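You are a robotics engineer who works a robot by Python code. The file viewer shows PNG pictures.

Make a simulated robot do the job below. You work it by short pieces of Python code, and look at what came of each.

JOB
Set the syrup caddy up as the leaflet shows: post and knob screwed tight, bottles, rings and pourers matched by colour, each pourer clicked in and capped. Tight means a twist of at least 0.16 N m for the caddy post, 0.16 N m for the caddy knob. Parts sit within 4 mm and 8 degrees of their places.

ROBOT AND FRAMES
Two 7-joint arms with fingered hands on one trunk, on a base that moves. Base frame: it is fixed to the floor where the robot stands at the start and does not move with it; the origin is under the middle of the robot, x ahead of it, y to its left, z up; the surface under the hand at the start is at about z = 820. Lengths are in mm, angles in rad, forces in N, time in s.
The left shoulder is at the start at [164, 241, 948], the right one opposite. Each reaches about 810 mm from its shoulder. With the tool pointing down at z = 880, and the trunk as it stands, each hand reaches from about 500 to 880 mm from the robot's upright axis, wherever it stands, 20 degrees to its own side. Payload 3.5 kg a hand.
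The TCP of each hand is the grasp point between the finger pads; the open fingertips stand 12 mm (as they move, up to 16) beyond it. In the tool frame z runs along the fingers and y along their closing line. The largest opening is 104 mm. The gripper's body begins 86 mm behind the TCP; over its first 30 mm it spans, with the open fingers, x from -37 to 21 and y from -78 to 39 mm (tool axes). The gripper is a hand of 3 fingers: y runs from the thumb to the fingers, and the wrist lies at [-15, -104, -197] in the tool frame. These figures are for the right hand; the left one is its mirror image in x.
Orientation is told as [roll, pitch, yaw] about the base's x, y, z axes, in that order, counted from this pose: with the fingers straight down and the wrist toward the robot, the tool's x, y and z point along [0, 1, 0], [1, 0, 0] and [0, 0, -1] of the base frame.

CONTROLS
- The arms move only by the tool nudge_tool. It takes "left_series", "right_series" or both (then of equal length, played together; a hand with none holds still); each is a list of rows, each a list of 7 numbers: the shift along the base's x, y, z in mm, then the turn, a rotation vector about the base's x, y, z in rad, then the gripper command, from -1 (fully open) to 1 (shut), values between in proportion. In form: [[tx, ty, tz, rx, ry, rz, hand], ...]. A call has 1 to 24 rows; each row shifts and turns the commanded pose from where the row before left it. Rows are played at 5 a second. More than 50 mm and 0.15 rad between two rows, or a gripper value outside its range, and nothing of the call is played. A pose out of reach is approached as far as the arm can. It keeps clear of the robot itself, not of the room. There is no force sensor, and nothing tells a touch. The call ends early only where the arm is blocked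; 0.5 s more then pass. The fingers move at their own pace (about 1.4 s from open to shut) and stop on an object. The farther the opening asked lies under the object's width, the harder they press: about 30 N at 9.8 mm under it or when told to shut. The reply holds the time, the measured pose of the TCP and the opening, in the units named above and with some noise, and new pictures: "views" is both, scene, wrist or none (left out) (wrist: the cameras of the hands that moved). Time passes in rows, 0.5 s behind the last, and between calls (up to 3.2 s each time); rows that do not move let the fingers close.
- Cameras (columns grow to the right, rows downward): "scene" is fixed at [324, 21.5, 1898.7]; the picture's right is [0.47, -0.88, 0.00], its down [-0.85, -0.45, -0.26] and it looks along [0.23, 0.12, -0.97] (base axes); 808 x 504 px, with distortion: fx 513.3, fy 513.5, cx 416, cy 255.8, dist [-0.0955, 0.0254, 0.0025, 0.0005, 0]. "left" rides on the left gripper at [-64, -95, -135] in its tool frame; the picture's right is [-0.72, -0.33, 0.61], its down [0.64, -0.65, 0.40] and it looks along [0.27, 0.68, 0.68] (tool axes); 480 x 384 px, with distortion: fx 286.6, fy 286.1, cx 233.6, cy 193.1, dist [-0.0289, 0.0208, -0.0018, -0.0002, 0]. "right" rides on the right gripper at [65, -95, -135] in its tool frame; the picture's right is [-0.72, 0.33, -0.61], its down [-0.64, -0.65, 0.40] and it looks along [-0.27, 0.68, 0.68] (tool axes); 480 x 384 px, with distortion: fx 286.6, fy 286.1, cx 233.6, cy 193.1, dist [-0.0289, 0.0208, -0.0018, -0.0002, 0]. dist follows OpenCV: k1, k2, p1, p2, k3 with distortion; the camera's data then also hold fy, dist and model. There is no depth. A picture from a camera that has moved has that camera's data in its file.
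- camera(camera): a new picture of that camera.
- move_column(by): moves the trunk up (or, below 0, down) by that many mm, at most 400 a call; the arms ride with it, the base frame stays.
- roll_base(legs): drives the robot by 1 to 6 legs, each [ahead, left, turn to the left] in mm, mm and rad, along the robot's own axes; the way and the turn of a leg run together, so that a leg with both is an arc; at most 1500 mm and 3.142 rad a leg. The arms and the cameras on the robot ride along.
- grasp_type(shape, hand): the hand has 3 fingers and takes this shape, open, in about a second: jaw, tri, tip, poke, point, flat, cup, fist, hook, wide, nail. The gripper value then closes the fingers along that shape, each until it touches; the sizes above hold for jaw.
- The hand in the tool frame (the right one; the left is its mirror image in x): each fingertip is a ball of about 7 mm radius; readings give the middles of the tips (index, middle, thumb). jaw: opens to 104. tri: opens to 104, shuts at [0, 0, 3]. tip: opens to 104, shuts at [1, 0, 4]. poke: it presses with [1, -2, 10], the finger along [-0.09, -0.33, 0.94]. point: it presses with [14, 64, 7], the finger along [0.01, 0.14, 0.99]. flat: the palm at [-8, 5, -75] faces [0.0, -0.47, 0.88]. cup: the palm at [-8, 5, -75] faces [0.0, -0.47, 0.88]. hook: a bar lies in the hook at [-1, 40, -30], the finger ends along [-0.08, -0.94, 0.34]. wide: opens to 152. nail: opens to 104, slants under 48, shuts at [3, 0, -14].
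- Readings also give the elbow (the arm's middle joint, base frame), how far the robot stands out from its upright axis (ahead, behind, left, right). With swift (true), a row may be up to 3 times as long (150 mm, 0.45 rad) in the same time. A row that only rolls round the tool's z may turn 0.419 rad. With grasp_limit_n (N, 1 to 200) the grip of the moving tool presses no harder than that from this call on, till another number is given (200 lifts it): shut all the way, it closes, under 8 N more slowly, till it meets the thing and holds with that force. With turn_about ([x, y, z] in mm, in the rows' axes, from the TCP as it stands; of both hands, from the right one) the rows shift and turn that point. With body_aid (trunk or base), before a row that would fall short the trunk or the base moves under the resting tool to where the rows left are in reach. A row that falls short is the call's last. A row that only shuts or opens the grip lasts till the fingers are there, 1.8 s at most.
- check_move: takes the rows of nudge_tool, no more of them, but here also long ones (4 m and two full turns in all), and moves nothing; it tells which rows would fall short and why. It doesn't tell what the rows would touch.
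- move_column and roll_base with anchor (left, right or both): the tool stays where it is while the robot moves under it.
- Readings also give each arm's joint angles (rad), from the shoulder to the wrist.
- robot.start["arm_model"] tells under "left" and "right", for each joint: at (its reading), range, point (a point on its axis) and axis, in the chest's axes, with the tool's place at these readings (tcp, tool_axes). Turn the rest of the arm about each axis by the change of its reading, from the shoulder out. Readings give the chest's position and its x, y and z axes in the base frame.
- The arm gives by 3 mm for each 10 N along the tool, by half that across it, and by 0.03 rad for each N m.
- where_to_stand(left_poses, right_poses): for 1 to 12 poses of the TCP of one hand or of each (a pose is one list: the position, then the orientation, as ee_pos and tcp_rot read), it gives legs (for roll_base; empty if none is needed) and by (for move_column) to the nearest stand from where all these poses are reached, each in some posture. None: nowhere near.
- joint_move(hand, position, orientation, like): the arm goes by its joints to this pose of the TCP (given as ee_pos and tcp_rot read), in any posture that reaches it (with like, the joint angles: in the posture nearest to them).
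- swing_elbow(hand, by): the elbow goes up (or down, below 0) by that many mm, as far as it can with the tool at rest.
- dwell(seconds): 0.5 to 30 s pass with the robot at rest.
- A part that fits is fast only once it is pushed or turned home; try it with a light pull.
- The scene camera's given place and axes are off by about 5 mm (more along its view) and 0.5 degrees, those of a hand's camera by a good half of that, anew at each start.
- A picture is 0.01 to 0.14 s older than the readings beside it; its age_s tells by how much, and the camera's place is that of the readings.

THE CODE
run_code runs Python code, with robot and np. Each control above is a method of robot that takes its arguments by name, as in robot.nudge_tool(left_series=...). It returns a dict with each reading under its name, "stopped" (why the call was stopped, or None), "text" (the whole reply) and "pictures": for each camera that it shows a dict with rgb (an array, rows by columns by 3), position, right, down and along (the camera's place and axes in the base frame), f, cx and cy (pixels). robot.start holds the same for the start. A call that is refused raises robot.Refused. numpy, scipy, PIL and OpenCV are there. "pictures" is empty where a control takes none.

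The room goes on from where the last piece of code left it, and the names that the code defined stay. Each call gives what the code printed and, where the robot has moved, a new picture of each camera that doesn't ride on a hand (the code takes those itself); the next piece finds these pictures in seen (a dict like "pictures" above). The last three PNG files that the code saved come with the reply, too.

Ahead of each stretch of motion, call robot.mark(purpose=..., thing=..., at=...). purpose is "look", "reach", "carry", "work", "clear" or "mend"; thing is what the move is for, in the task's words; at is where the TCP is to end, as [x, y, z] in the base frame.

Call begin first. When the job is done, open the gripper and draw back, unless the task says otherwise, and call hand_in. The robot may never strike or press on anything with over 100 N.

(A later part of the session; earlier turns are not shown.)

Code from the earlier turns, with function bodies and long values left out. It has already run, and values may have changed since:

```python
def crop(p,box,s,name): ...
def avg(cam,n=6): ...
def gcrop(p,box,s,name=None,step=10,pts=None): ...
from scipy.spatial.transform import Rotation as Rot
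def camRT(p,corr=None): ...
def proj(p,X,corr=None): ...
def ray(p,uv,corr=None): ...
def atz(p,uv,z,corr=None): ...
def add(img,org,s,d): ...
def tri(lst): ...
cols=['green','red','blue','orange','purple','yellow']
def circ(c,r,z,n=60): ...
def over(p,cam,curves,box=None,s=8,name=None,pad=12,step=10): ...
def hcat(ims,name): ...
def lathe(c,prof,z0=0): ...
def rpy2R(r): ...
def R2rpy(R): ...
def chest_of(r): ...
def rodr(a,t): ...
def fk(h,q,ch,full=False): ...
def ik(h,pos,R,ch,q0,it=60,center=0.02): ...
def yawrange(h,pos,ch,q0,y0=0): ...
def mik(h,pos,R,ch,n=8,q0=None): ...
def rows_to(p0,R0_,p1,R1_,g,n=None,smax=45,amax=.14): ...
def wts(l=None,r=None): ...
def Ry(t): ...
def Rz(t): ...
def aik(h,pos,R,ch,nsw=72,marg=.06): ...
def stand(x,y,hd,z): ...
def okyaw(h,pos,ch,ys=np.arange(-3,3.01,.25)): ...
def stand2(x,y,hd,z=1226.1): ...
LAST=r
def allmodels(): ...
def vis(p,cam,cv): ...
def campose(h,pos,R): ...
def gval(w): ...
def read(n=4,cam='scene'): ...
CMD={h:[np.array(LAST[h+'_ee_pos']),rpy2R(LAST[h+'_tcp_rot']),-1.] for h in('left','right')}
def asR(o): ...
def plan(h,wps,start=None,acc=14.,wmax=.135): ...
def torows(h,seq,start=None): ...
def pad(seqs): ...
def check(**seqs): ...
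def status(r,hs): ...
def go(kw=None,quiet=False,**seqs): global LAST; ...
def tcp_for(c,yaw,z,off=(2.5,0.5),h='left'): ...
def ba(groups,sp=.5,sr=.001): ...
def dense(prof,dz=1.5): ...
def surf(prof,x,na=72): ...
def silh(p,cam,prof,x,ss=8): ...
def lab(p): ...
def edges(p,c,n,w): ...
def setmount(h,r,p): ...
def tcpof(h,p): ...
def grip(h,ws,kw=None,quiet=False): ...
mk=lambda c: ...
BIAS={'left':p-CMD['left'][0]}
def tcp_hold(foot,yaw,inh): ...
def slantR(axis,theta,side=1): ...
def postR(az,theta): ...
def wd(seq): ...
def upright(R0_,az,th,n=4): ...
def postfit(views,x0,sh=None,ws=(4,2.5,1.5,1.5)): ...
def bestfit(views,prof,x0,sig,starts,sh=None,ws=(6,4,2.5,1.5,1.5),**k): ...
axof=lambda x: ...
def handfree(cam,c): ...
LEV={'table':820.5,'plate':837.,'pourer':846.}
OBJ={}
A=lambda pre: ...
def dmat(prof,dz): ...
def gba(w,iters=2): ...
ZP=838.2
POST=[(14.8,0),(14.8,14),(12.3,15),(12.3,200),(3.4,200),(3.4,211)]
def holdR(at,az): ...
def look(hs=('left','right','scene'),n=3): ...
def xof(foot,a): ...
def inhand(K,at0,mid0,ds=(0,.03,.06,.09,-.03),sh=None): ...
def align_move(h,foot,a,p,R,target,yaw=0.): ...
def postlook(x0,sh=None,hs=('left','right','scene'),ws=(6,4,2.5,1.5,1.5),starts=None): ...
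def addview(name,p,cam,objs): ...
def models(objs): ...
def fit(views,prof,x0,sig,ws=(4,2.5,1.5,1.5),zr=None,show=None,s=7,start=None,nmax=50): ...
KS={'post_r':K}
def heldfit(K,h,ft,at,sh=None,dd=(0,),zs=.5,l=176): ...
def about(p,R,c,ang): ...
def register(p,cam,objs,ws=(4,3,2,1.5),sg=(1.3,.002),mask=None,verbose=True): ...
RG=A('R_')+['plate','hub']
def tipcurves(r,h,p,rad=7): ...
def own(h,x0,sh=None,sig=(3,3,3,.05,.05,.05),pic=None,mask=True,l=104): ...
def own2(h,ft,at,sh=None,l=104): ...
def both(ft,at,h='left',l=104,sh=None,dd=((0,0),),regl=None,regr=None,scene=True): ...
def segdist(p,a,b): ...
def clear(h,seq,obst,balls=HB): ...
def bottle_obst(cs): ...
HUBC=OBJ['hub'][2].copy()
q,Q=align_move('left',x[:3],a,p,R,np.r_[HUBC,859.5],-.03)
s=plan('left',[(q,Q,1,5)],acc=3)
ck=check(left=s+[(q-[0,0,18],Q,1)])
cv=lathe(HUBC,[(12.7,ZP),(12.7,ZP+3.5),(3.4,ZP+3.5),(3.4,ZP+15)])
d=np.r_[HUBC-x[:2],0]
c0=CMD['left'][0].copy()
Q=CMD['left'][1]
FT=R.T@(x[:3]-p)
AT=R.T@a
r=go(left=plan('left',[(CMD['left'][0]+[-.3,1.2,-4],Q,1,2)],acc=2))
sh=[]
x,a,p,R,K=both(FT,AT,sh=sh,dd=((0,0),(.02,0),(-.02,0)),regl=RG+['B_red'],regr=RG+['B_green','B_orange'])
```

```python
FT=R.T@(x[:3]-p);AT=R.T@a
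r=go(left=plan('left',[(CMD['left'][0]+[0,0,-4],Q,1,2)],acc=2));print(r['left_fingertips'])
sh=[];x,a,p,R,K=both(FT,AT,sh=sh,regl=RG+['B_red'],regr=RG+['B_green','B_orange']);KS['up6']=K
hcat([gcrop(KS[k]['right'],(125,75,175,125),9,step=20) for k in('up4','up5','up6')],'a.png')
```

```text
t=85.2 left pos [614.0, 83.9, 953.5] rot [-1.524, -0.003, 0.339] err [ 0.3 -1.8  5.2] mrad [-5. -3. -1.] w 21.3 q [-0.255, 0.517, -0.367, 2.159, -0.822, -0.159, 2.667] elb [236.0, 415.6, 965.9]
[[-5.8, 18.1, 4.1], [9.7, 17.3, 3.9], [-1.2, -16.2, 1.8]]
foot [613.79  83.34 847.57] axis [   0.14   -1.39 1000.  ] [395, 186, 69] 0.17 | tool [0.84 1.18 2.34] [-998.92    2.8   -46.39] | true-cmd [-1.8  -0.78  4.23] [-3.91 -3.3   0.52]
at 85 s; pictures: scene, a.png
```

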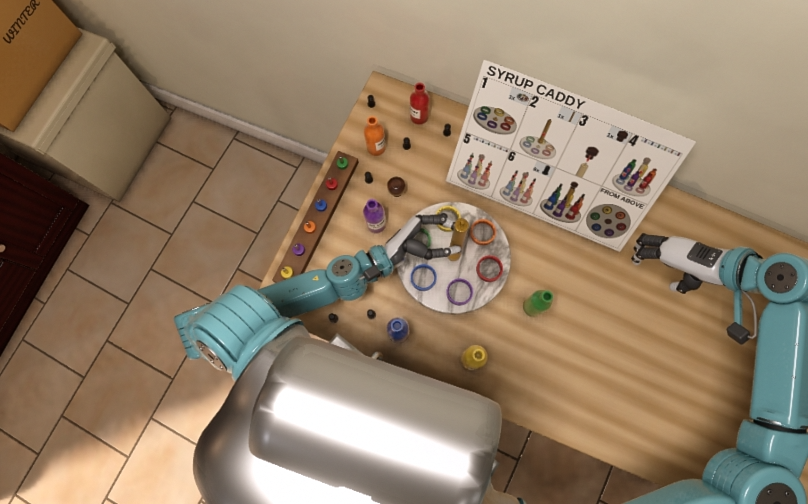

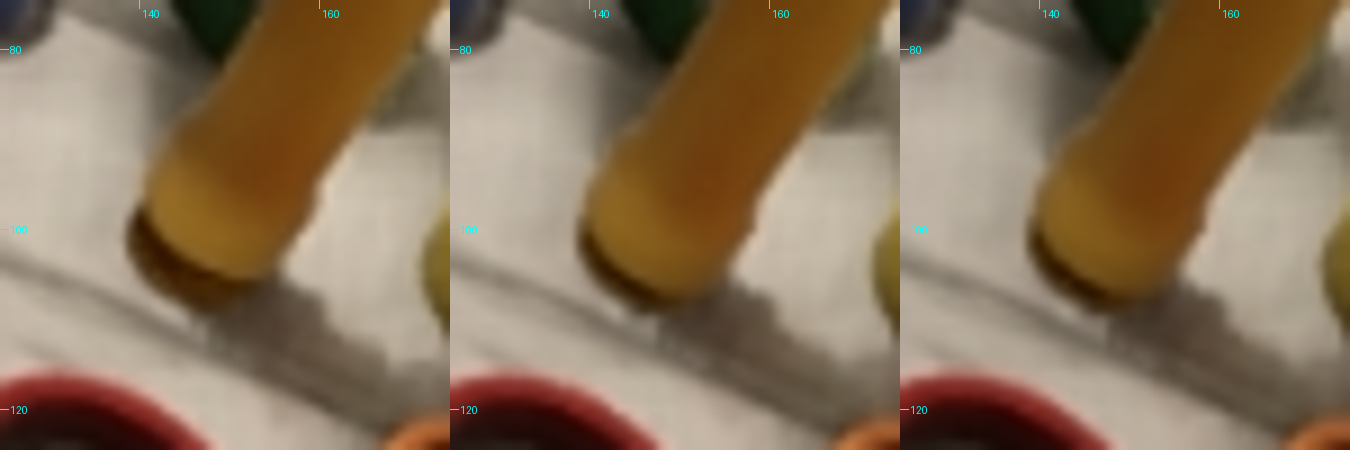

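```python
AXP=np.array([613.8,83.3]);YS,YE=2.3,-.75
OFFR=(2.6,.9)
def ptcp(h,c,yaw,z,off): return tcp_for(c,yaw,z,off=off,h=h)-BIAS[h]
BIAS['right']=np.array([-.3,-.4,-.3])
tg=ptcp('right',AXP,YS,1025.5,OFFR)
robot.mark(purpose='reach',thing='caddy post',at=[float(v) for v in tg])
sr=plan('right',[(tg+[10,-60,72],2.1,gval(52),40,50),(tg+[0,0,55],YS,gval(50),25)],wmax=.12)
sl_=plan('left',[(CMD['left'][0]+[0,0,2.8],CMD['left'][1],1,2)],acc=2)
s2=plan('right',[(tg,YS,0),(tg,1.,0),(tg,YE,0)],start=sr[-1])
print(check(right=sr+s2,left=sl_))
r=go(right=sr,left=sl_)
K=look();KS['scr0']=K
Kr=register(K['right'],'right',RG+['B_purple']);pr,Rr=tcpof('right',Kr);print('true-cmd',pr-CMD['right'][0],Rot.from_matrix(Rr@CMD['right'][1].T).as_rotvec()*1000)
sh=[];x,n,e=fit([(Kr,'right',lambda c:handfree('right',c))],POST,[*AXP,847.5],[2,2,.2,.003,.003,.1],show=sh);print(x,n,e);hcat(sh+[gcrop(K['right'],(0,0,480,384),1.8,step=40)],'a.png')
```

```text
(41, 'every row is in reach')
t=88.2 right pos [613.4, 80.6, 1081.2] rot [0.003, 0.0, 2.299] err [ 0.6 -0.7  0.4] mrad [-2.  2. -1.] w 50.9 q [1.749, -0.136, -1.468, 0.951, 2.201, -1.55, -1.344] elb [506.5, -190.9, 1243.4]
t=88.2 left pos [614.2, 83.9, 953.9] rot [-1.522, -0.002, 0.34] err [ 0.5 -1.8  2.8] mrad [-3. -2. -0.] w 21.3 q [-0.255, 0.518, -0.367, 2.164, -0.78, -0.164, 2.63] elb [236.0, 415.6, 965.9]
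reg right shift [-0.39 -0.67 -0.36] mrad [-2.74  1.06  0.5 ] n 800 med 0.25
true-cmd [-0.91 -0.25  0.19] [ 0.16  1.93 -1.11]
[613.9   83.16 847.5    0.    -0.     0.04] [185] 0.2138581021167669
at 88 s; pictures: scene, a.png
```

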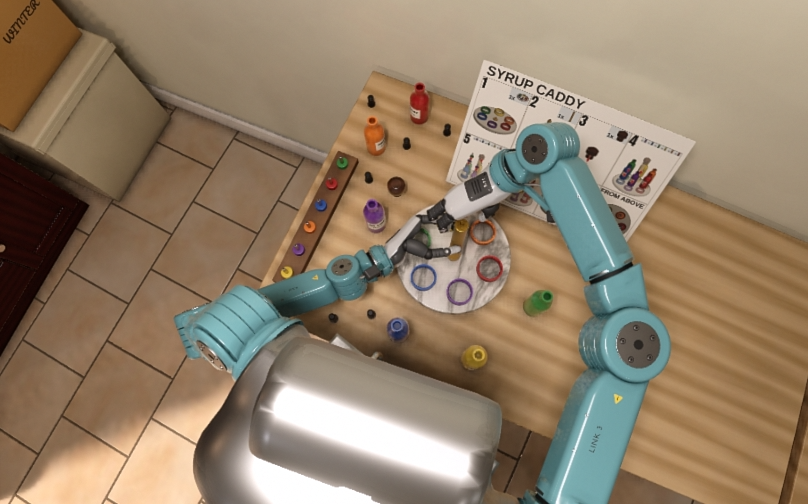

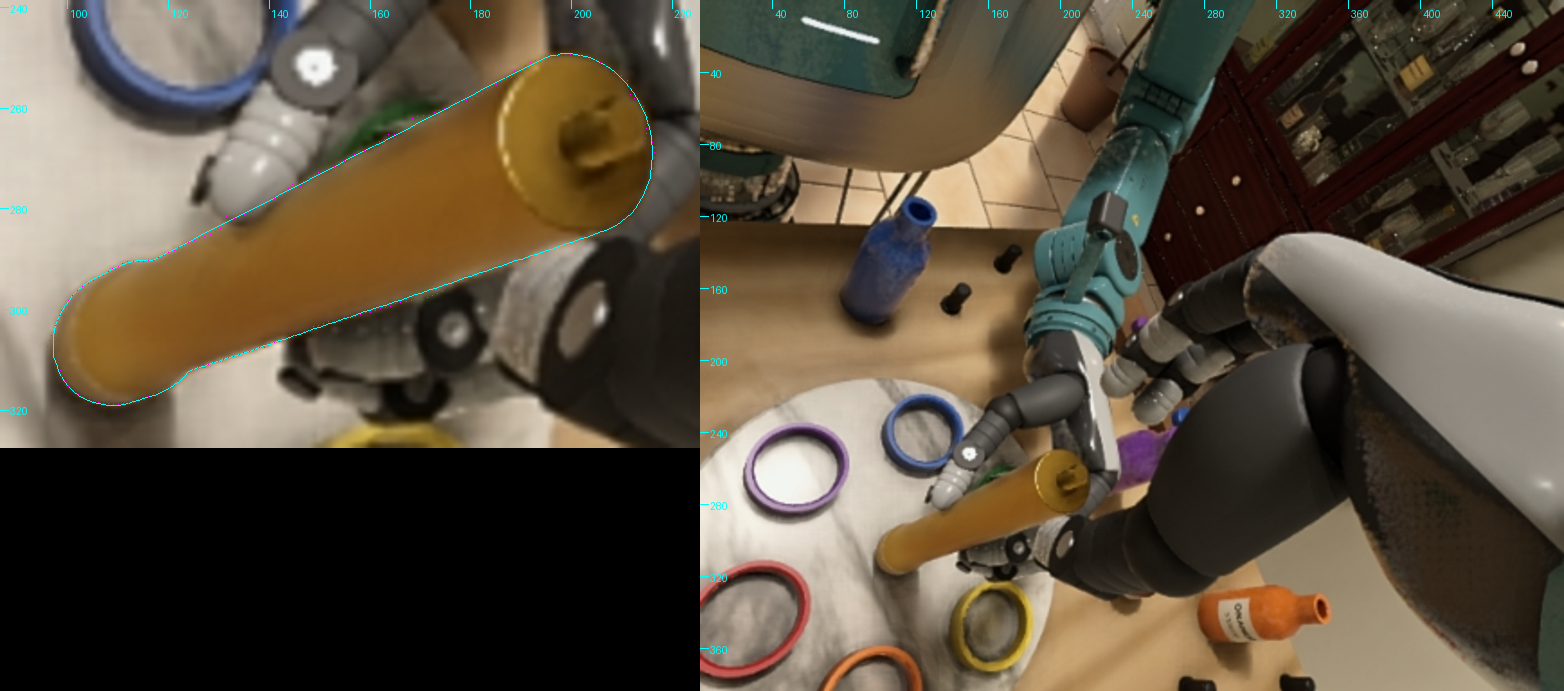

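```python
BIAS['right']=pr-CMD['right'][0]
tg=ptcp('right',AXP,YS,1025.5,OFFR)
r=go(right=plan('right',[(tg+[0,0,25],YS,gval(46),18,8),(tg,YS,gval(34),12)]))
r=grip('right',[0],kw=dict(grasp_limit_n=15));print(r['right_fingertips'])
r=grip('left',[36]);print(r['right_fingertips'],r['right_grip_width'])
def stroke(h,c,y0,y1,z0,z1,off,g=1,w=.145):
    n=int(np.ceil(abs(y1-y0)/w))+1;u=np.r_[.5,np.ones(n-2),.5];t=np.cumsum(u)/u.sum()
    return [(ptcp(h,c,y0+(y1-y0)*k,z0+(z1-z0)*k,off),asR(y0+(y1-y0)*k),g) for k in t]
def poststate(sh=None,z0=846):
    K=look();Kl=register(K['left'],'left',RG+['B_red'],verbose=False);Kr=register(K['right'],'right',RG,verbose=False)
    x,n,e=fit([(Kl,'left',lambda c:handfree('left',c)),(Kr,'right',lambda c:handfree('right',c))],POST,[*AXP,z0],[2,2,4,.02,.02,.1],zr=(0,150),show=sh)
    p,R=tcpof('right',Kr);p0,R0_=tcpof('right',K['right'])
    print('foot',x[:3],'tilt',x[3:5]*1000,n,round(e,2),'| true-cmd',p-CMD['right'][0],'raw mrad',Rot.from_matrix(R0_@CMD['right'][1].T).as_rotvec()*1000,'in tool',R.T@(x[:3]+axof(x)*178-p))
    return K,x
K,x=poststate(z0=847.5)
robot.mark(purpose='work',thing='caddy post',at=[613.8,83.3,1024])
r=go(right=stroke('right',AXP,YS,.8,1025,1024,OFFR));print(r['right_fingertips'])
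sh=[];K,x=poststate(sh);hcat(sh,'a.png')
```

```text
t=89.6 right pos [612.7, 80.7, 1026.7] rot [0.003, 0.002, 2.3] err [-0.7 -0.4  1.4] mrad [-3.  1. -0.] w 32.1 q [1.641, -0.127, -1.497, 0.97, 2.126, -1.485, -1.382] elb [503.6, -192.4, 1213.0]
t=91.0 right pos [612.4, 80.2, 1026.3] rot [0.003, 0.0, 2.3] err [-1.  -0.9  1. ] mrad [-2.  2. -0.] w 18.8 q [1.641, -0.126, -1.497, 0.974, 2.126, -1.485, -1.382] elb [504.0, -193.6, 1210.3]
[[5.7, 14.6, 3.6], [-12.4, 16.3, 4.0], [0.6, -17.0, 2.5]]
t=92.6 left pos [613.7, 84.3, 953.8] rot [-1.521, -0.001, 0.342] err [-0.  -1.4  2.7] mrad [-3. -1.  2.] w 36.1 q [-0.257, 0.52, -0.365, 2.164, -0.78, -0.164, 2.63] elb [233.7, 417.2, 965.2]
[[6.1, 13.8, 4.5], [-10.9, 15.9, 4.3], [-0.5, -16.9, 3.1]] 18.2
foot [613.93  83.08 847.39] tilt [ 0.82 -3.9 ] [200, 146] 0.18 | true-cmd [-1.31  0.08 -0.42] raw mrad [-1.63  3.71 -1.39] in tool [-2.28 -0.47 -0.51]
t=95.4 right pos [612.7, 85.3, 1025.4] rot [0.003, 0.0, 0.803] err [0.5 0.6 1.6] mrad [2. 2. 3.] w 18.3 q [2.018, 0.089, -1.923, 1.799, 1.288, -0.731, 0.965] elb [487.3, -258.8, 1315.7]
[[6.1, 13.8, 4.5], [-10.9, 15.9, 4.3], [-0.5, -16.9, 3.1]]
foot [614.    82.99 847.09] tilt [-2.38 -2.02] [208, 90] 0.17 | true-cmd [-0.92  0.29  0.79] raw mrad [1.12 1.84 1.12] in tool [-3.29 -0.13 -0.5 ]
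at 95 s; pictures: scene, a.png
```

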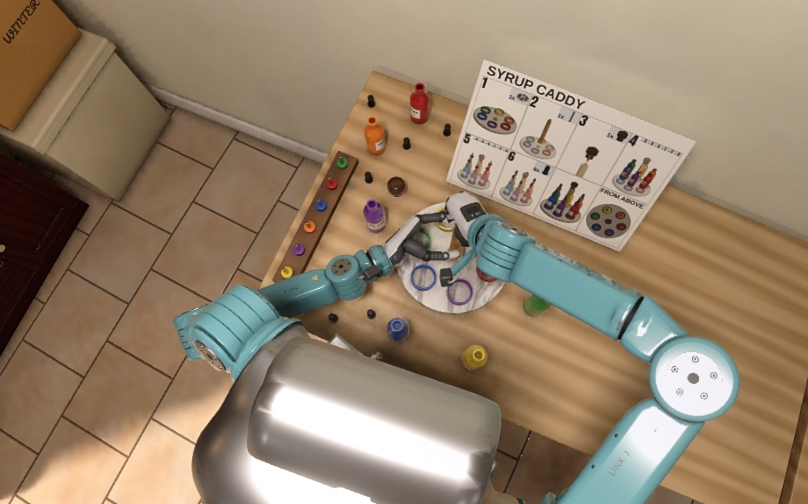

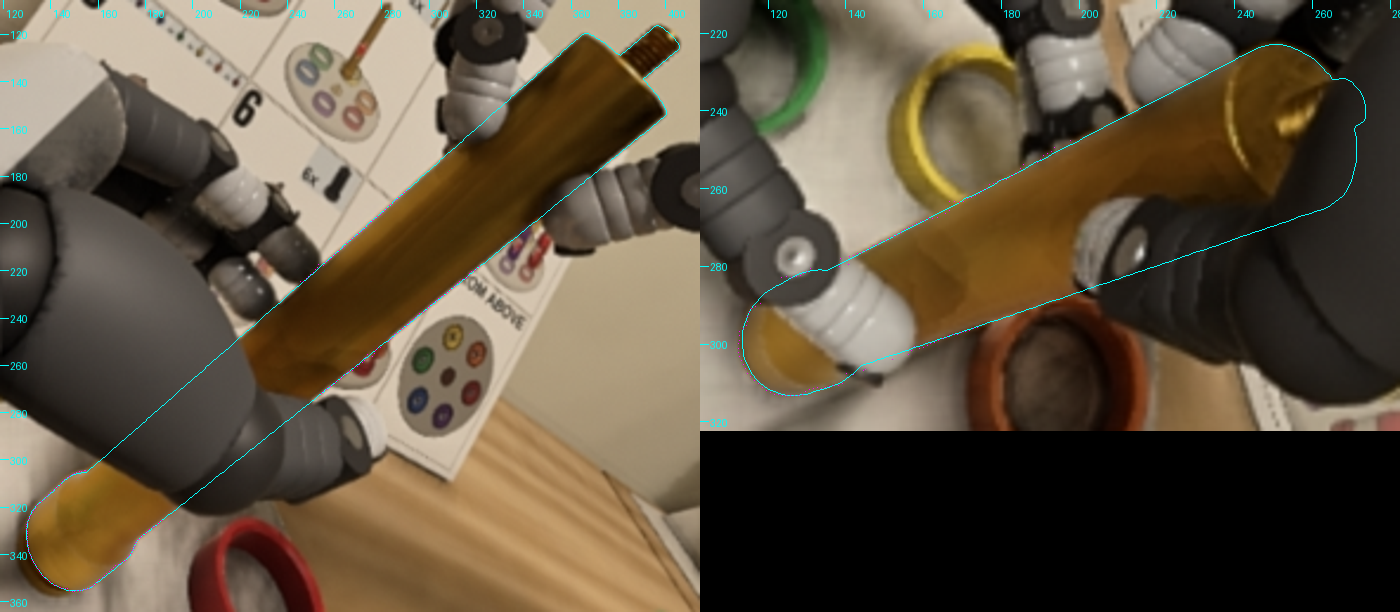

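```python
def topz(K,z0,sh=None):
    Kl=K['left'];o=[]
    for zr in((192,212),(0,15)):
        x,n,e=fit([(Kl,'left',lambda c:handfree('left',c))],POST,[*AXP0,z0],[.6,.6,4,1e-4,1e-4,.01],zr=zr,ws=(3,2,1.5),show=sh);o.append((x[:3].round(2).tolist(),n))
    return o
AXP0=AXP+[.5,0]
print(topz(KS['up6'],847.5));print(topz(K,847))
r=go(right=stroke('right',AXP,.8,YE,1024.5,1024,OFFR));print(r['right_fingertips'])
sh=[];K,x=poststate(sh);print(topz(K,847,sh));hcat(sh[:3],'a.png')
```

```text
[([613.82, 82.18, 848.8], [92]), ([613.51, 82.48, 849.52], [92])]
[([615.0, 83.12, 847.7], [90]), ([615.04, 83.63, 849.07], [89])]
t=98.2 right pos [616.2, 86.1, 1024.8] rot [0.005, -0.001, -0.753] err [0.4 0.  1. ] mrad [ 3. -4. -3.] w 17.5 q [1.749, -0.328, -1.627, 1.395, 1.147, -1.929, 2.236] elb [495.0, -135.2, 1239.4]
[[6.1, 13.8, 4.5], [-10.9, 15.9, 4.3], [0.4, -16.9, 3.3]]
foot [614.09  83.27 846.74] tilt [-2.62 -3.72] [198, 145] 0.15 | true-cmd [-0.52 -0.4   0.46] raw mrad [ 2.84 -3.66 -6.09] in tool [-3.37  0.86 -0.49]
[([614.4, 82.9, 847.58], [41]), ([615.03, 83.61, 848.64], [83])]
at 98 s; pictures: scene
```

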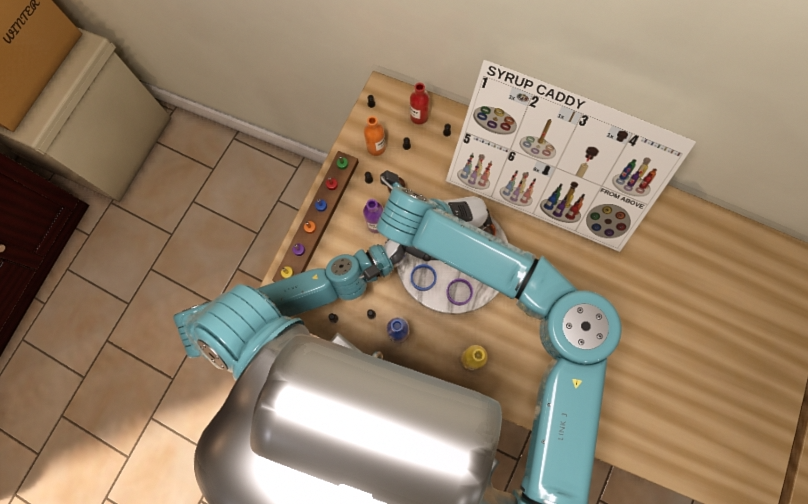

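```python
def rewind(h,c,y0,y1,z,off,wopen=44,wclose=32,w=.36):
    mid=np.r_[c,z]-BIAS[h];n=int(np.ceil(abs(y1-y0)/w))+1;u=np.r_[.5,np.ones(n-2),.5];t=np.cumsum(u)/u.sum()
    s=[(CMD[h][0],CMD[h][1],gval(wopen)),(mid,asR(y0),gval(wopen))]
    s+=[(mid,asR(y0+(y1-y0)*k),gval(wopen)) for k in t]
    s+=[(ptcp(h,c,y1,z,off),asR(y1),gval(wclose))]
    return s
OFFR=(2.9,.4);BIAS['right']=np.array([-.9,0,.3])
zc=1025.
s=rewind('right',AXP,YE,YS,zc,OFFR);print(check(right=s))
r=go(right=s);K,x=poststate()
r=grip('right',[0],quiet=True)
r=go(right=stroke('right',AXP,YS,YE,zc-.3,zc-1.2,OFFR));print(r['right_fingertips'])
K,x=poststate();print(topz(K,846.5))
```

```text
(13, 'every row is in reach')
t=102.4 right pos [613.1, 80.2, 1026.5] rot [-0.003, 0.003, 2.3] err [ 0.3 -0.9  1.8] mrad [-0. -4.  0.] w 31.3 q [1.625, -0.124, -1.468, 0.981, 2.093, -1.494, -1.374] elb [504.0, -192.5, 1208.8]
foot [613.92  83.13 846.95] tilt [-0.15 -4.27] [201, 149] 0.15 | true-cmd [-0.18  0.51  0.71] raw mrad [ 1.82 -3.25 -0.86] in tool [-1.47 -0.25  0.47]
t=109.3 right pos [615.2, 83.9, 1025.3] rot [0.002, -0.003, -0.749] err [-1.2 -1.8  1.8] mrad [-1. -4.  1.] w 18.3 q [1.782, -0.33, -1.655, 1.398, 1.187, -1.897, 2.243] elb [494.7, -133.1, 1247.8]
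[[7.0, 16.2, 4.1], [-10.8, 16.5, 4.1], [2.3, -15.9, 3.3]]
foot [614.06  83.36 846.32] tilt [-2.41 -1.13] [198, 149] 0.15 | true-cmd [-1.86 -0.33  1.18] raw mrad [-0.92 -2.67  4.59] in tool [-2.23  0.84  0.36]
[([614.41, 83.48, 846.93], [33]), ([614.98, 83.72, 848.3], [82])]
at 109 s; pictures: scene
```

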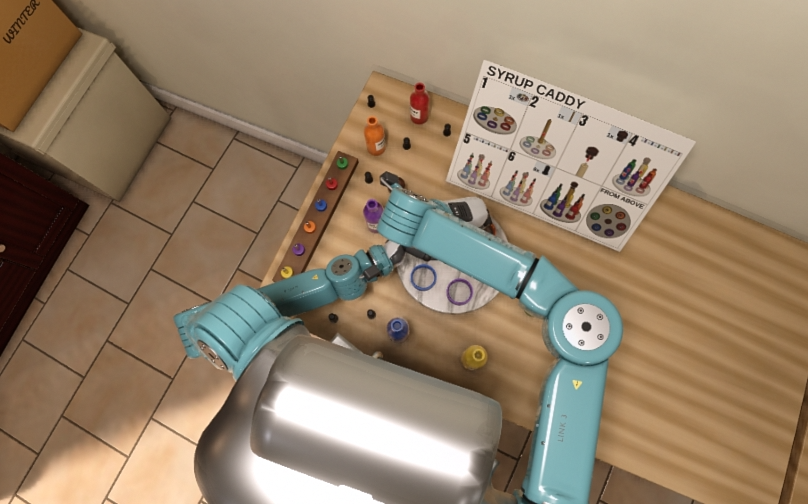

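```python
RING=[(27.2,0),(27.3,15.7)]
def gauge(z0,tag=''):
    pl_=avg('left',3);pr_=avg('right',1);o=[]
    for zr in((195,212),(0,10)):
        x,n,e=fit([(pl_,'left',lambda c:handfree('left',c))],POST,[614.7,83.4,z0],[.15,.15,4,1e-5,1e-5,.01],zr=zr,ws=(2.5,1.5));o+=[x[2],n[0]]
    xr,n,e=fit([(pl_,'left',lambda c:handfree('left',c))],RING,[*OBJ['R_red'][2],LEV['plate']],[8,8,.01,1e-5,1e-5,.01],ws=(6,3,1.5))
    p0,R0_=tcpof('right',pr_);ye=Rot.from_matrix(R0_@CMD['right'][1].T).as_rotvec()[2]*1000
    print(tag,'top %.2f(%d) foot %.2f(%d)'%tuple(o),'ring',xr[:2]-OBJ['R_red'][2],'yaw err %.1f'%ye,'dz %.1f'%(p0[2]-CMD['right'][0][2]),LAST['right_grip_width'],[f[0] for f in LAST['right_fingertips']])
    return o[2],xr[:2]-OBJ['R_red'][2],ye
zf,ring0,_=gauge(847,'start');ZF=[zf];zc=1024.4
for k in range(3):
    go(right=rewind('right',AXP,YE,YS,zc,OFFR),quiet=True);grip('right',[0],quiet=True)
    ys=np.linspace(YS,YE,3)
    for j in range(2):
        go(right=stroke('right',AXP,ys[j],ys[j+1],zc-.3-.35*j,zc-.3-.35*(j+1),OFFR),quiet=True)
        zf,rg,ye=gauge(zf,f'{k}.{j}')
        assert np.linalg.norm(rg-ring0)<1.5
    zc-=.55
```

```text
start top 847.05(38) foot 848.36(66) ring [ 2.43 -0.92] yaw err 4.6 dz 1.8 18.3 [7.0, -10.8, 2.3]
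0.0 top 847.30(55) foot 847.99(68) ring [ 2.3  -1.02] yaw err 2.9 dz 2.6 17.2 [7.2, -10.8, 0.4]
0.1 top 846.62(23) foot 847.80(68) ring [ 2.42 -0.95] yaw err 4.8 dz 2.1 17.9 [5.9, -12.6, 1.5]
1.0 top 846.72(54) foot 847.33(64) ring [ 2.32 -0.99] yaw err 6.9 dz 2.6 16.3 [6.3, -11.5, -0.2]
1.1 top 845.93(36) foot 846.81(62) ring [ 2.26 -0.86] yaw err 1.1 dz 4.1 15.8 [6.3, -11.5, 0.7]
2.0 top 846.06(56) foot 846.57(64) ring [ 2.21 -1.02] yaw err 4.4 dz 5.6 16.0 [6.0, -10.5, 0.8]
2.1 top 846.31(15) foot 845.21(37) ring [ 0.69 -1.73] yaw err 5.8 dz 5.1 15.9 [7.3, -12.7, 0.8]
Traceback (most recent call last):
  File "code69", line 18, in <module>
    assert np.linalg.norm(rg-ring0)<1.5
           ^^^^^^^^^^^^^^^^^^^^^^^^^^^^
AssertionError
at 143 s; pictures: scene
```

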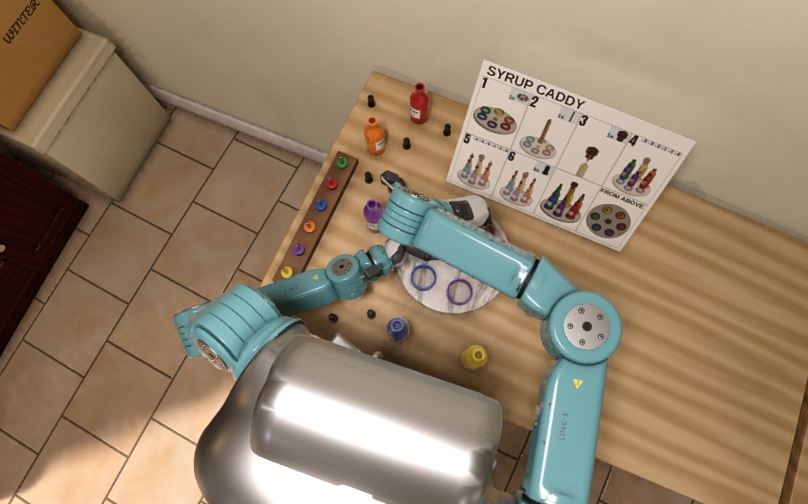

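```python
print(LAST['text'])
K=look();KS['scr5']=K
for h in('left','right'):
    p,R=tcpof(h,K[h]);print(h,p,'true-cmd',p-CMD[h][0],Rot.from_matrix(R@CMD[h][1].T).as_rotvec()*1000)
def ringfit(pic,cam,c):
    x,n,e=fit([(pic,cam,lambda q:handfree(cam,q))],RING,[*OBJ['R_'+c][2],LEV['plate']],[8,8,.01,1e-5,1e-5,.01],ws=(5,3,1.5));return (x[:2]-OBJ['R_'+c][2]).round(1),n
for nm in('up6','scr5'):
    print(nm,[(c,ringfit(KS[nm]['scene'],'scene',c)) for c in('blue','purple')])
    Kl=register(KS[nm]['left'],'left',['B_red','c3']);print(ringfit(Kl,'left','red'))
hcat([gcrop(KS['scr0']['left'],(0,0,480,384),2,step=40),gcrop(K['left'],(0,0,480,384),2,step=40)],'a.png')
```

```text
time: 143.2
left_ee_pos: [614.2, 84.2, 953.3]
left_tcp_rot: [-1.52, 0.002, 0.34]
left_grip_width: 36.1
left_shape: jaw
left_fingertips: [[-6.2, 25.4, 4.8], [10.9, 25.1, 4.2], [-0.5, -26.5, 2.9]]
left_joint angles: [-0.255, 0.525, -0.368, 2.168, -0.794, -0.169, 2.648]
left_elbow: [237.3, 420.5, 964.9]
right_ee_pos: [617.8, 84.9, 1027.8]
right_tcp_rot: [0.001, -0.005, -0.744]
right_grip_width: 15.9
right_shape: jaw
right_fingertips: [[7.3, 11.1, 3.9], [-12.7, 13.4, 3.5], [0.8, -19.2, 1.8]]
right_joint angles: [1.742, -0.326, -1.62, 1.396, 1.129, -1.936, 2.217]
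right_elbow: [497.2, -134.5, 1237.9]
right joints allow a turn about the tool's z of: [0.175, -3.316]
trunk travel left (down, up): [-320.0, 434.0]
robot x, y, heading: [179.4, 40.7, -0.171]
stands out: [464.0, 240.0, 454.0, 307.0]
chest position: [223.4, 31.0, 1225.5]
chest axes: [[0.9801, -0.1632, -0.1133], [0.1643, 0.9864, 0.0], [0.1118, -0.0187, 0.9936]]
left [612.7   85.15 953.28] true-cmd [-1.03 -0.6   2.19] [-0.09  1.9   0.07]
right [ 618.51   84.7  1027.14] true-cmd [ 2.13 -1.    5.14] [-3.96 -7.33  5.8 ]
up6 [('blue', (array([-0.2, -0.2]), [76])), ('purple', (array([-0.4,  0. ]), [76]))]
reg left shift [ 0.49  0.9  -0.84] mrad [-0.01 -0.69 -0.39] n 242 med 0.11
(array([ 1.1, -0.6]), [59])
scr5 [('blue', (array([-0.2, -0.2]), [76])), ('purple', (array([-0.3,  0. ]), [76]))]
reg left shift [ 0.05  0.87 -0.85] mrad [ 0.51 -0.23 -1.62] n 246 med 0.13
(array([ 0.3, -0.4]), [51])
at 143 s; pictures: a.png
```

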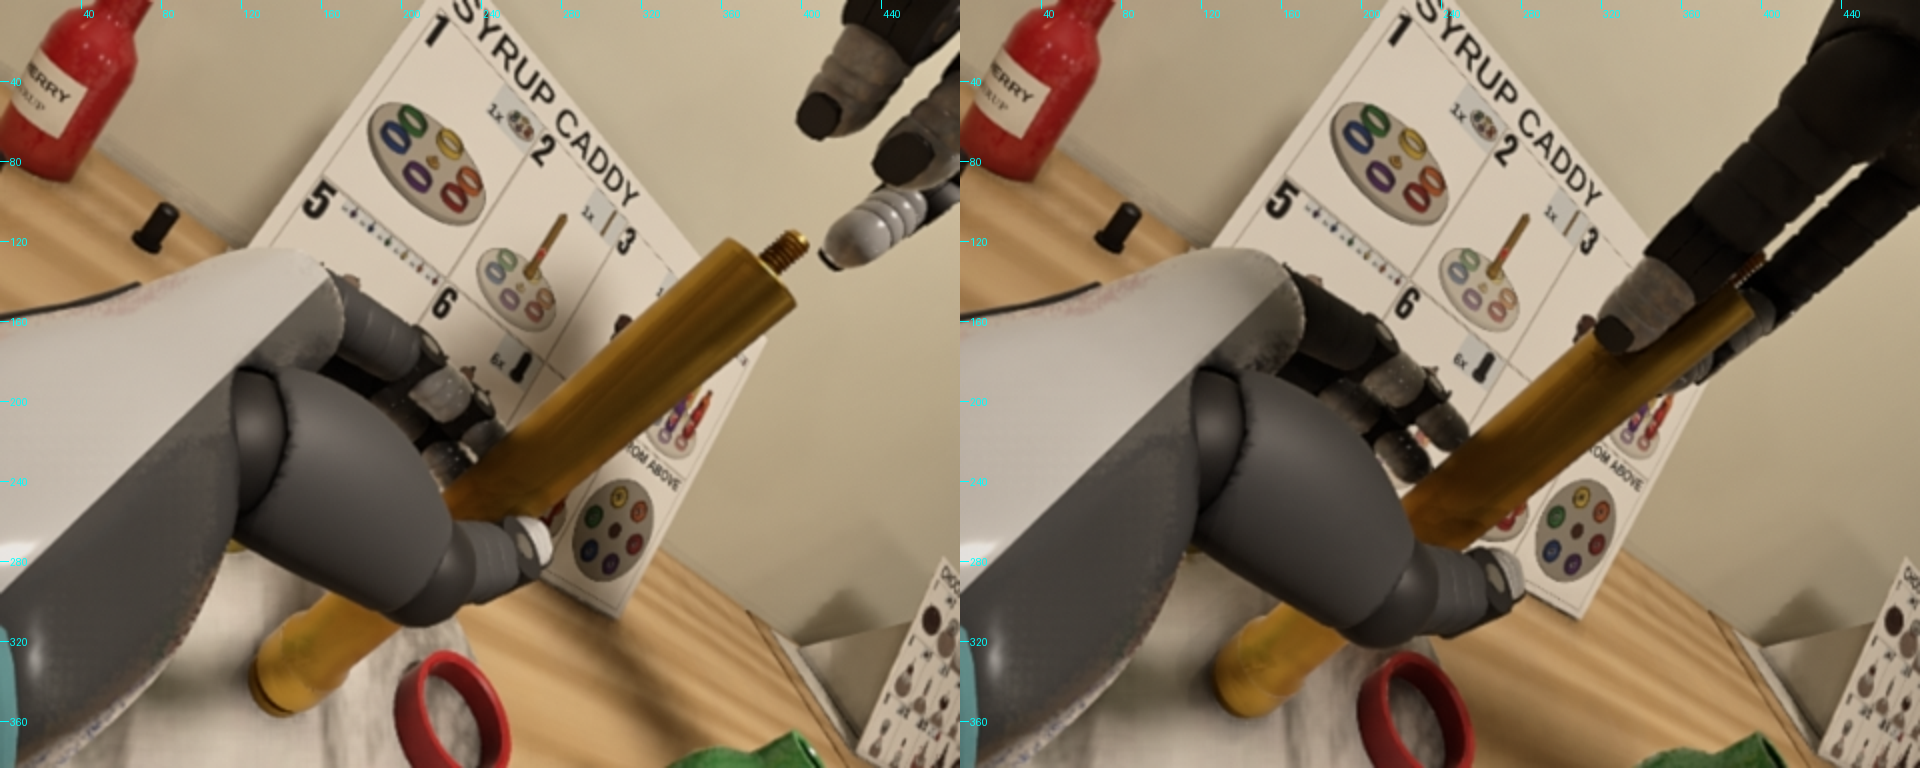

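```python
r=grip('right',[44]);pr_=avg('right',1);p,R=tcpof('right',pr_);print('true-cmd',p-CMD['right'][0],Rot.from_matrix(R@CMD['right'][1].T).as_rotvec()*1000)
K,x=poststate(z0=844)
```

```text
t=145.3 right pos [615.7, 86.5, 1025.5] rot [-0.001, -0.001, -0.742] err [-0.7  0.8  3.5] mrad [-1. -0.  8.] w 44.4 q [1.74, -0.328, -1.62, 1.396, 1.131, -1.934, 2.217] elb [493.8, -131.2, 1239.4]
true-cmd [ 0.2  -1.82  3.25] [-1.58 -2.97  8.06]
foot [614.14  83.31 844.22] tilt [-4.47  2.34] [191, 143] 0.17 | true-cmd [-1.14 -0.65  3.68] raw mrad [-1.58 -2.97  8.06] in tool [-2.25 -0.52  3.46]
at 145 s; pictures: scene
```

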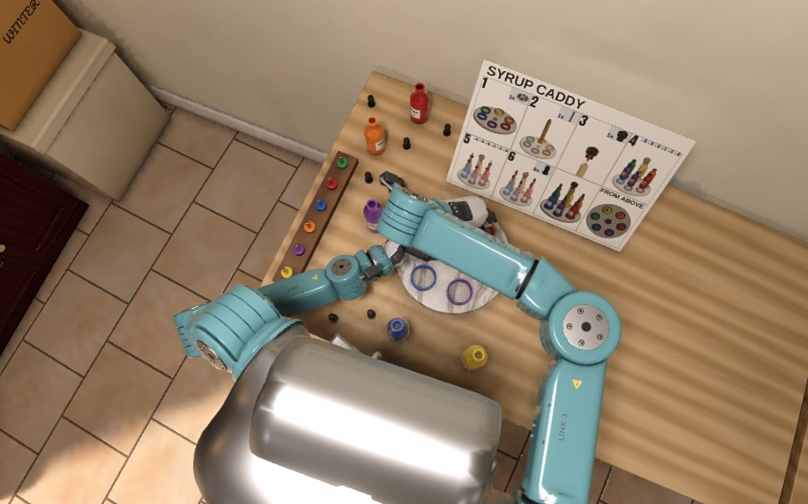

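```python
def resync(h,objs=None,pic=None):
    pic=pic or avg(h,2)
    if objs:pic=register(pic,h,objs,verbose=False)
    p,R=tcpof(h,pic);CMD[h]=[p,R,CMD[h][2]];BIAS[h]=np.zeros(3)
def plate_turn():
    S=avg('scene',2);o=[]
    for c in cols:
        d,n=ringfit(S,'scene',c)
        if n[0]>55:rv=OBJ['R_'+c][2]-HUBC;o.append((c,round(float(rv[0]*d[1]-rv[1]*d[0])/82**2*1000),d.tolist()))
    return o
def qstate(z0):
    Kl=register(avg('left',3),'left',['B_red','c3','R_red','plate'],verbose=False);pr_=avg('right',1)
    x,n,e=fit([(Kl,'left',lambda c:handfree('left',c))],POST,[614,83.2,z0],[.3,.3,4,.003,.003,.05],ws=(2.5,1.5))
    p0,R0_=tcpof('right',pr_);ye=Rot.from_matrix(R0_@CMD['right'][1].T).as_rotvec()[2]*1000
    pt=plate_turn()
    print('z %.2f'%x[2],'yaw err %.1f'%ye,'d',p0-CMD['right'][0],LAST['right_grip_width'],[f[:2] for f in LAST['right_fingertips']],'plate',[(a,b) for a,b,c in pt])
    return x[2],pt,ye
resync('right',RG);zf,pt,_=qstate(844.2)
zc=1022.5
go(right=rewind('right',AXP,YE,YS,zc,OFFR),quiet=True);grip('right',[0],quiet=True)
ys=np.linspace(YS,YE,4)
for j in range(3):
    go(right=stroke('right',AXP,ys[j],ys[j+1],zc-.2-.25*j,zc-.2-.25*(j+1),OFFR),quiet=True)
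    zf,pt,ye=qstate(zf)
    assert len(pt)>0 and min(abs(b) for a,b,c in pt)<15
```

```text
z 844.63 yaw err -1.9 d [ 1.33 -1.18 -0.42] 44.4 [[6.1, 29.5], [-11.0, 29.5], [-0.5, -30.0]] plate [('blue', 3), ('purple', -2)]
z 844.40 yaw err 1.2 d [ 2.26 -1.22 -1.09] 18.2 [[6.9, 13.8], [-11.2, 14.6], [0.1, -17.8]] plate [('blue', 4), ('purple', -3)]
z 844.22 yaw err -0.1 d [ 1.8  -1.84  0.7 ] 18.1 [[5.7, 13.5], [-10.6, 15.7], [0.1, -17.8]] plate [('blue', 3)]
z 844.20 yaw err 0.3 d [ 1.92 -1.05  0.33] 18.2 [[5.6, 14.9], [-10.6, 15.7], [0.8, -17.3]] plate [('blue', 3), ('purple', -3)]
at 156 s; pictures: scene
```

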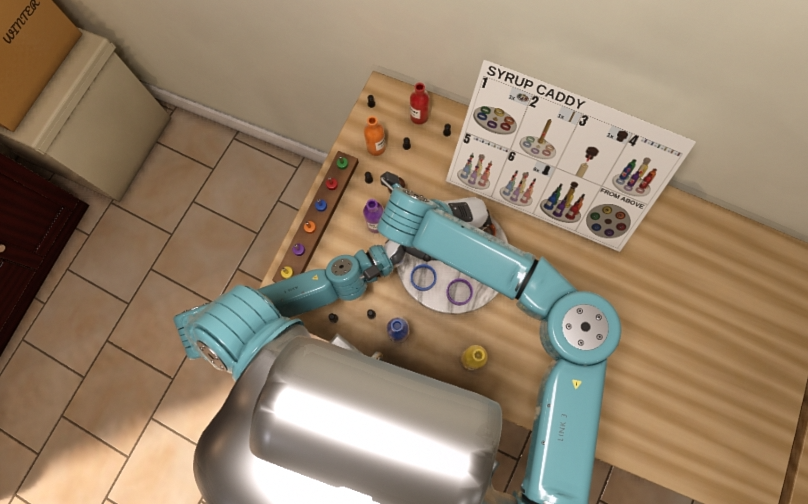

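```python
def turn_strokes(nst,nseg,zc,zf,thr=7):
    for k in range(nst):
        go(right=rewind('right',AXP,R2rpy(CMD['right'][1])[2],YS,zc,OFFR),quiet=True);grip('right',[0],quiet=True)
        ys=np.linspace(YS,YE,nseg+1)
        for j in range(nseg):
            go(right=stroke('right',AXP,ys[j],ys[j+1],zc-.7*j/nseg,zc-.7*(j+1)/nseg,OFFR),quiet=True)
            zf,pt,ye=qstate(zf)
            if ye>thr or (len(pt)==0) or min(abs(b) for a,b,c in pt)>12:print('stop at',k,j);return zc,zf
        zc-=.6
    return zc,zf
zc,zf=turn_strokes(2,4,1021.8,zf)
```

```text
z 843.83 yaw err 0.7 d [1.81 0.06 1.59] 18.1 [[6.5, 14.7], [-11.3, 14.3], [-0.4, -17.3]] plate [('red', 0), ('blue', 4), ('purple', -4)]
z 843.72 yaw err -3.3 d [ 2.01 -0.09  1.85] 18.0 [[6.5, 14.7], [-11.3, 14.3], [-0.8, -17.7]] plate [('blue', 3), ('purple', -3)]
z 843.89 yaw err -5.7 d [ 0.94 -1.21  1.09] 18.5 [[6.2, 14.1], [-11.3, 15.3], [1.2, -16.9]] plate [('blue', 1)]
z 843.65 yaw err -3.6 d [1.68 0.14 1.48] 18.9 [[4.4, 14.0], [-11.2, 15.4], [-0.6, -17.6]] plate [('blue', 2), ('purple', -3)]
z 843.27 yaw err 3.9 d [1.29 0.35 0.15] 17.0 [[6.6, 14.4], [-10.7, 15.1], [0.2, -16.8]] plate [('red', 0), ('blue', 4), ('purple', -4)]
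z 843.08 yaw err -2.1 d [ 2.33 -1.31  1.28] 17.1 [[6.6, 14.4], [-10.7, 15.1], [-0.1, -17.5]] plate [('blue', 2), ('purple', -3)]
z 843.43 yaw err -1.7 d [ 2.88 -0.6   1.05] 17.0 [[6.6, 14.4], [-10.7, 15.1], [1.2, -17.5]] plate [('blue', 2)]
z 843.08 yaw err -1.4 d [ 2.23 -0.34  1.32] 17.0 [[6.6, 14.4], [-10.7, 15.1], [1.2, -17.5]] plate [('blue', 2), ('purple', -3)]
at 182 s; pictures: scene
```

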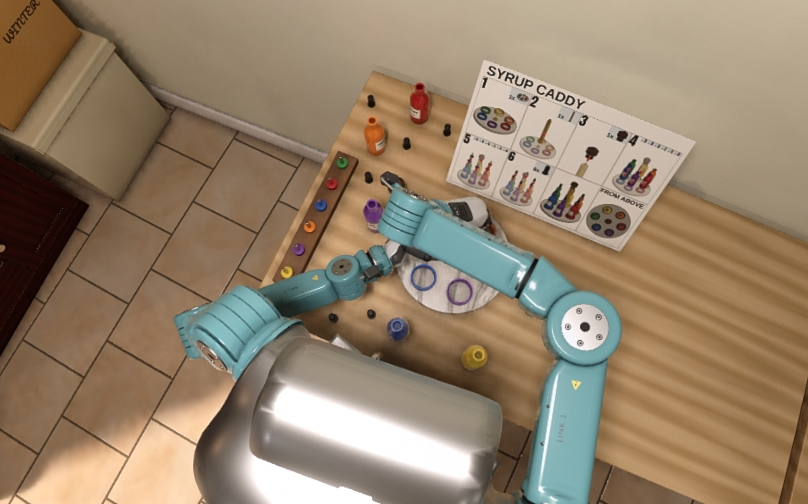

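```python
zc,zf=turn_strokes(2,4,zc,zf,thr=6)
pl_=avg('left',4);hcat([gcrop(KS['scr0']['left'],(110,295,190,370),9,step=20),gcrop(pl_,(110,295,190,370),9,step=20)],'a.png')
```

```text
z 842.70 yaw err 0.8 d [0.59 0.66 2.65] 16.6 [[6.9, 12.8], [-11.1, 13.8], [-3.3, -17.9]] plate [('red', 0), ('blue', 2), ('purple', -3)]
z 842.60 yaw err 5.0 d [-1.15  5.97  2.9 ] 8.8 [[5.9, 5.3], [-11.1, 13.7], [7.7, -6.0]] plate [('blue', 2), ('purple', -2)]
z 842.38 yaw err 11.1 d [2.87 6.06 4.25] 8.3 [[5.9, 5.3], [-10.5, 15.2], [7.0, -4.8]] plate []
stop at 0 2
at 193 s; pictures: scene, a.png
```

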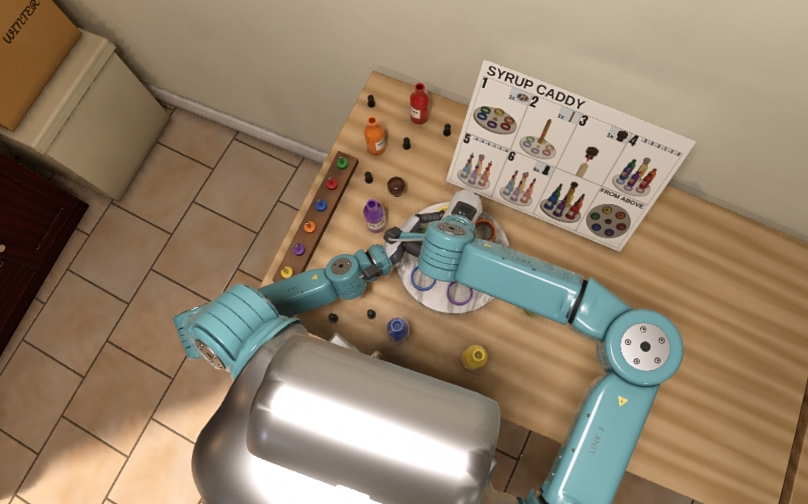

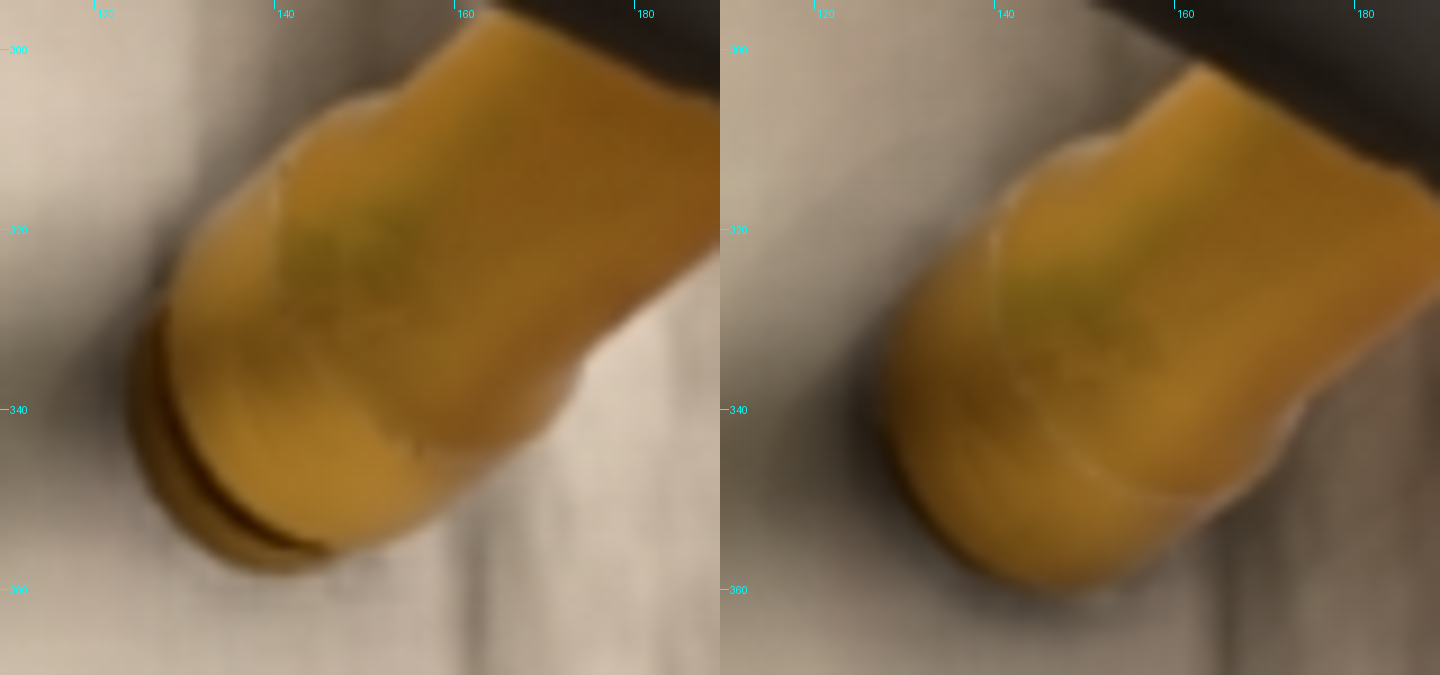

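```python
K=look();KS['slip']=K
r=grip('right',[50]);print(r['right_fingertips'])
K2,x=poststate(z0=842.4);print(plate_turn())
hcat([gcrop(K['right'],(150,170,320,330),4,step=20),gcrop(K2['right'],(150,170,320,330),4,step=20),gcrop(K['left'],(280,60,440,240),3.5,step=20)],'a.png')
```

```text
t=194.5 right pos [614.9, 86.8, 1023.4] rot [0.0, 0.001, 0.016] err [1.5 0.6 3.3] mrad [-0.  1.  3.] w 50.2 q [1.813, -0.079, -1.696, 1.751, 1.03, -1.482, 1.716] elb [506.0, -207.0, 1262.8]
[[6.9, 31.7, 4.7], [-10.4, 32.1, 4.1], [-0.1, -33.0, 2.8]]
foot [613.61  83.27 843.23] tilt [-1.86  1.58] [201, 119] 0.24 | true-cmd [0.34 1.34 2.99] raw mrad [ 0.06 -1.86  3.38] in tool [-3.98 -0.5   1.84]
[('blue', 6, [0.2, -0.6])]
at 195 s; pictures: scene, a.png
```

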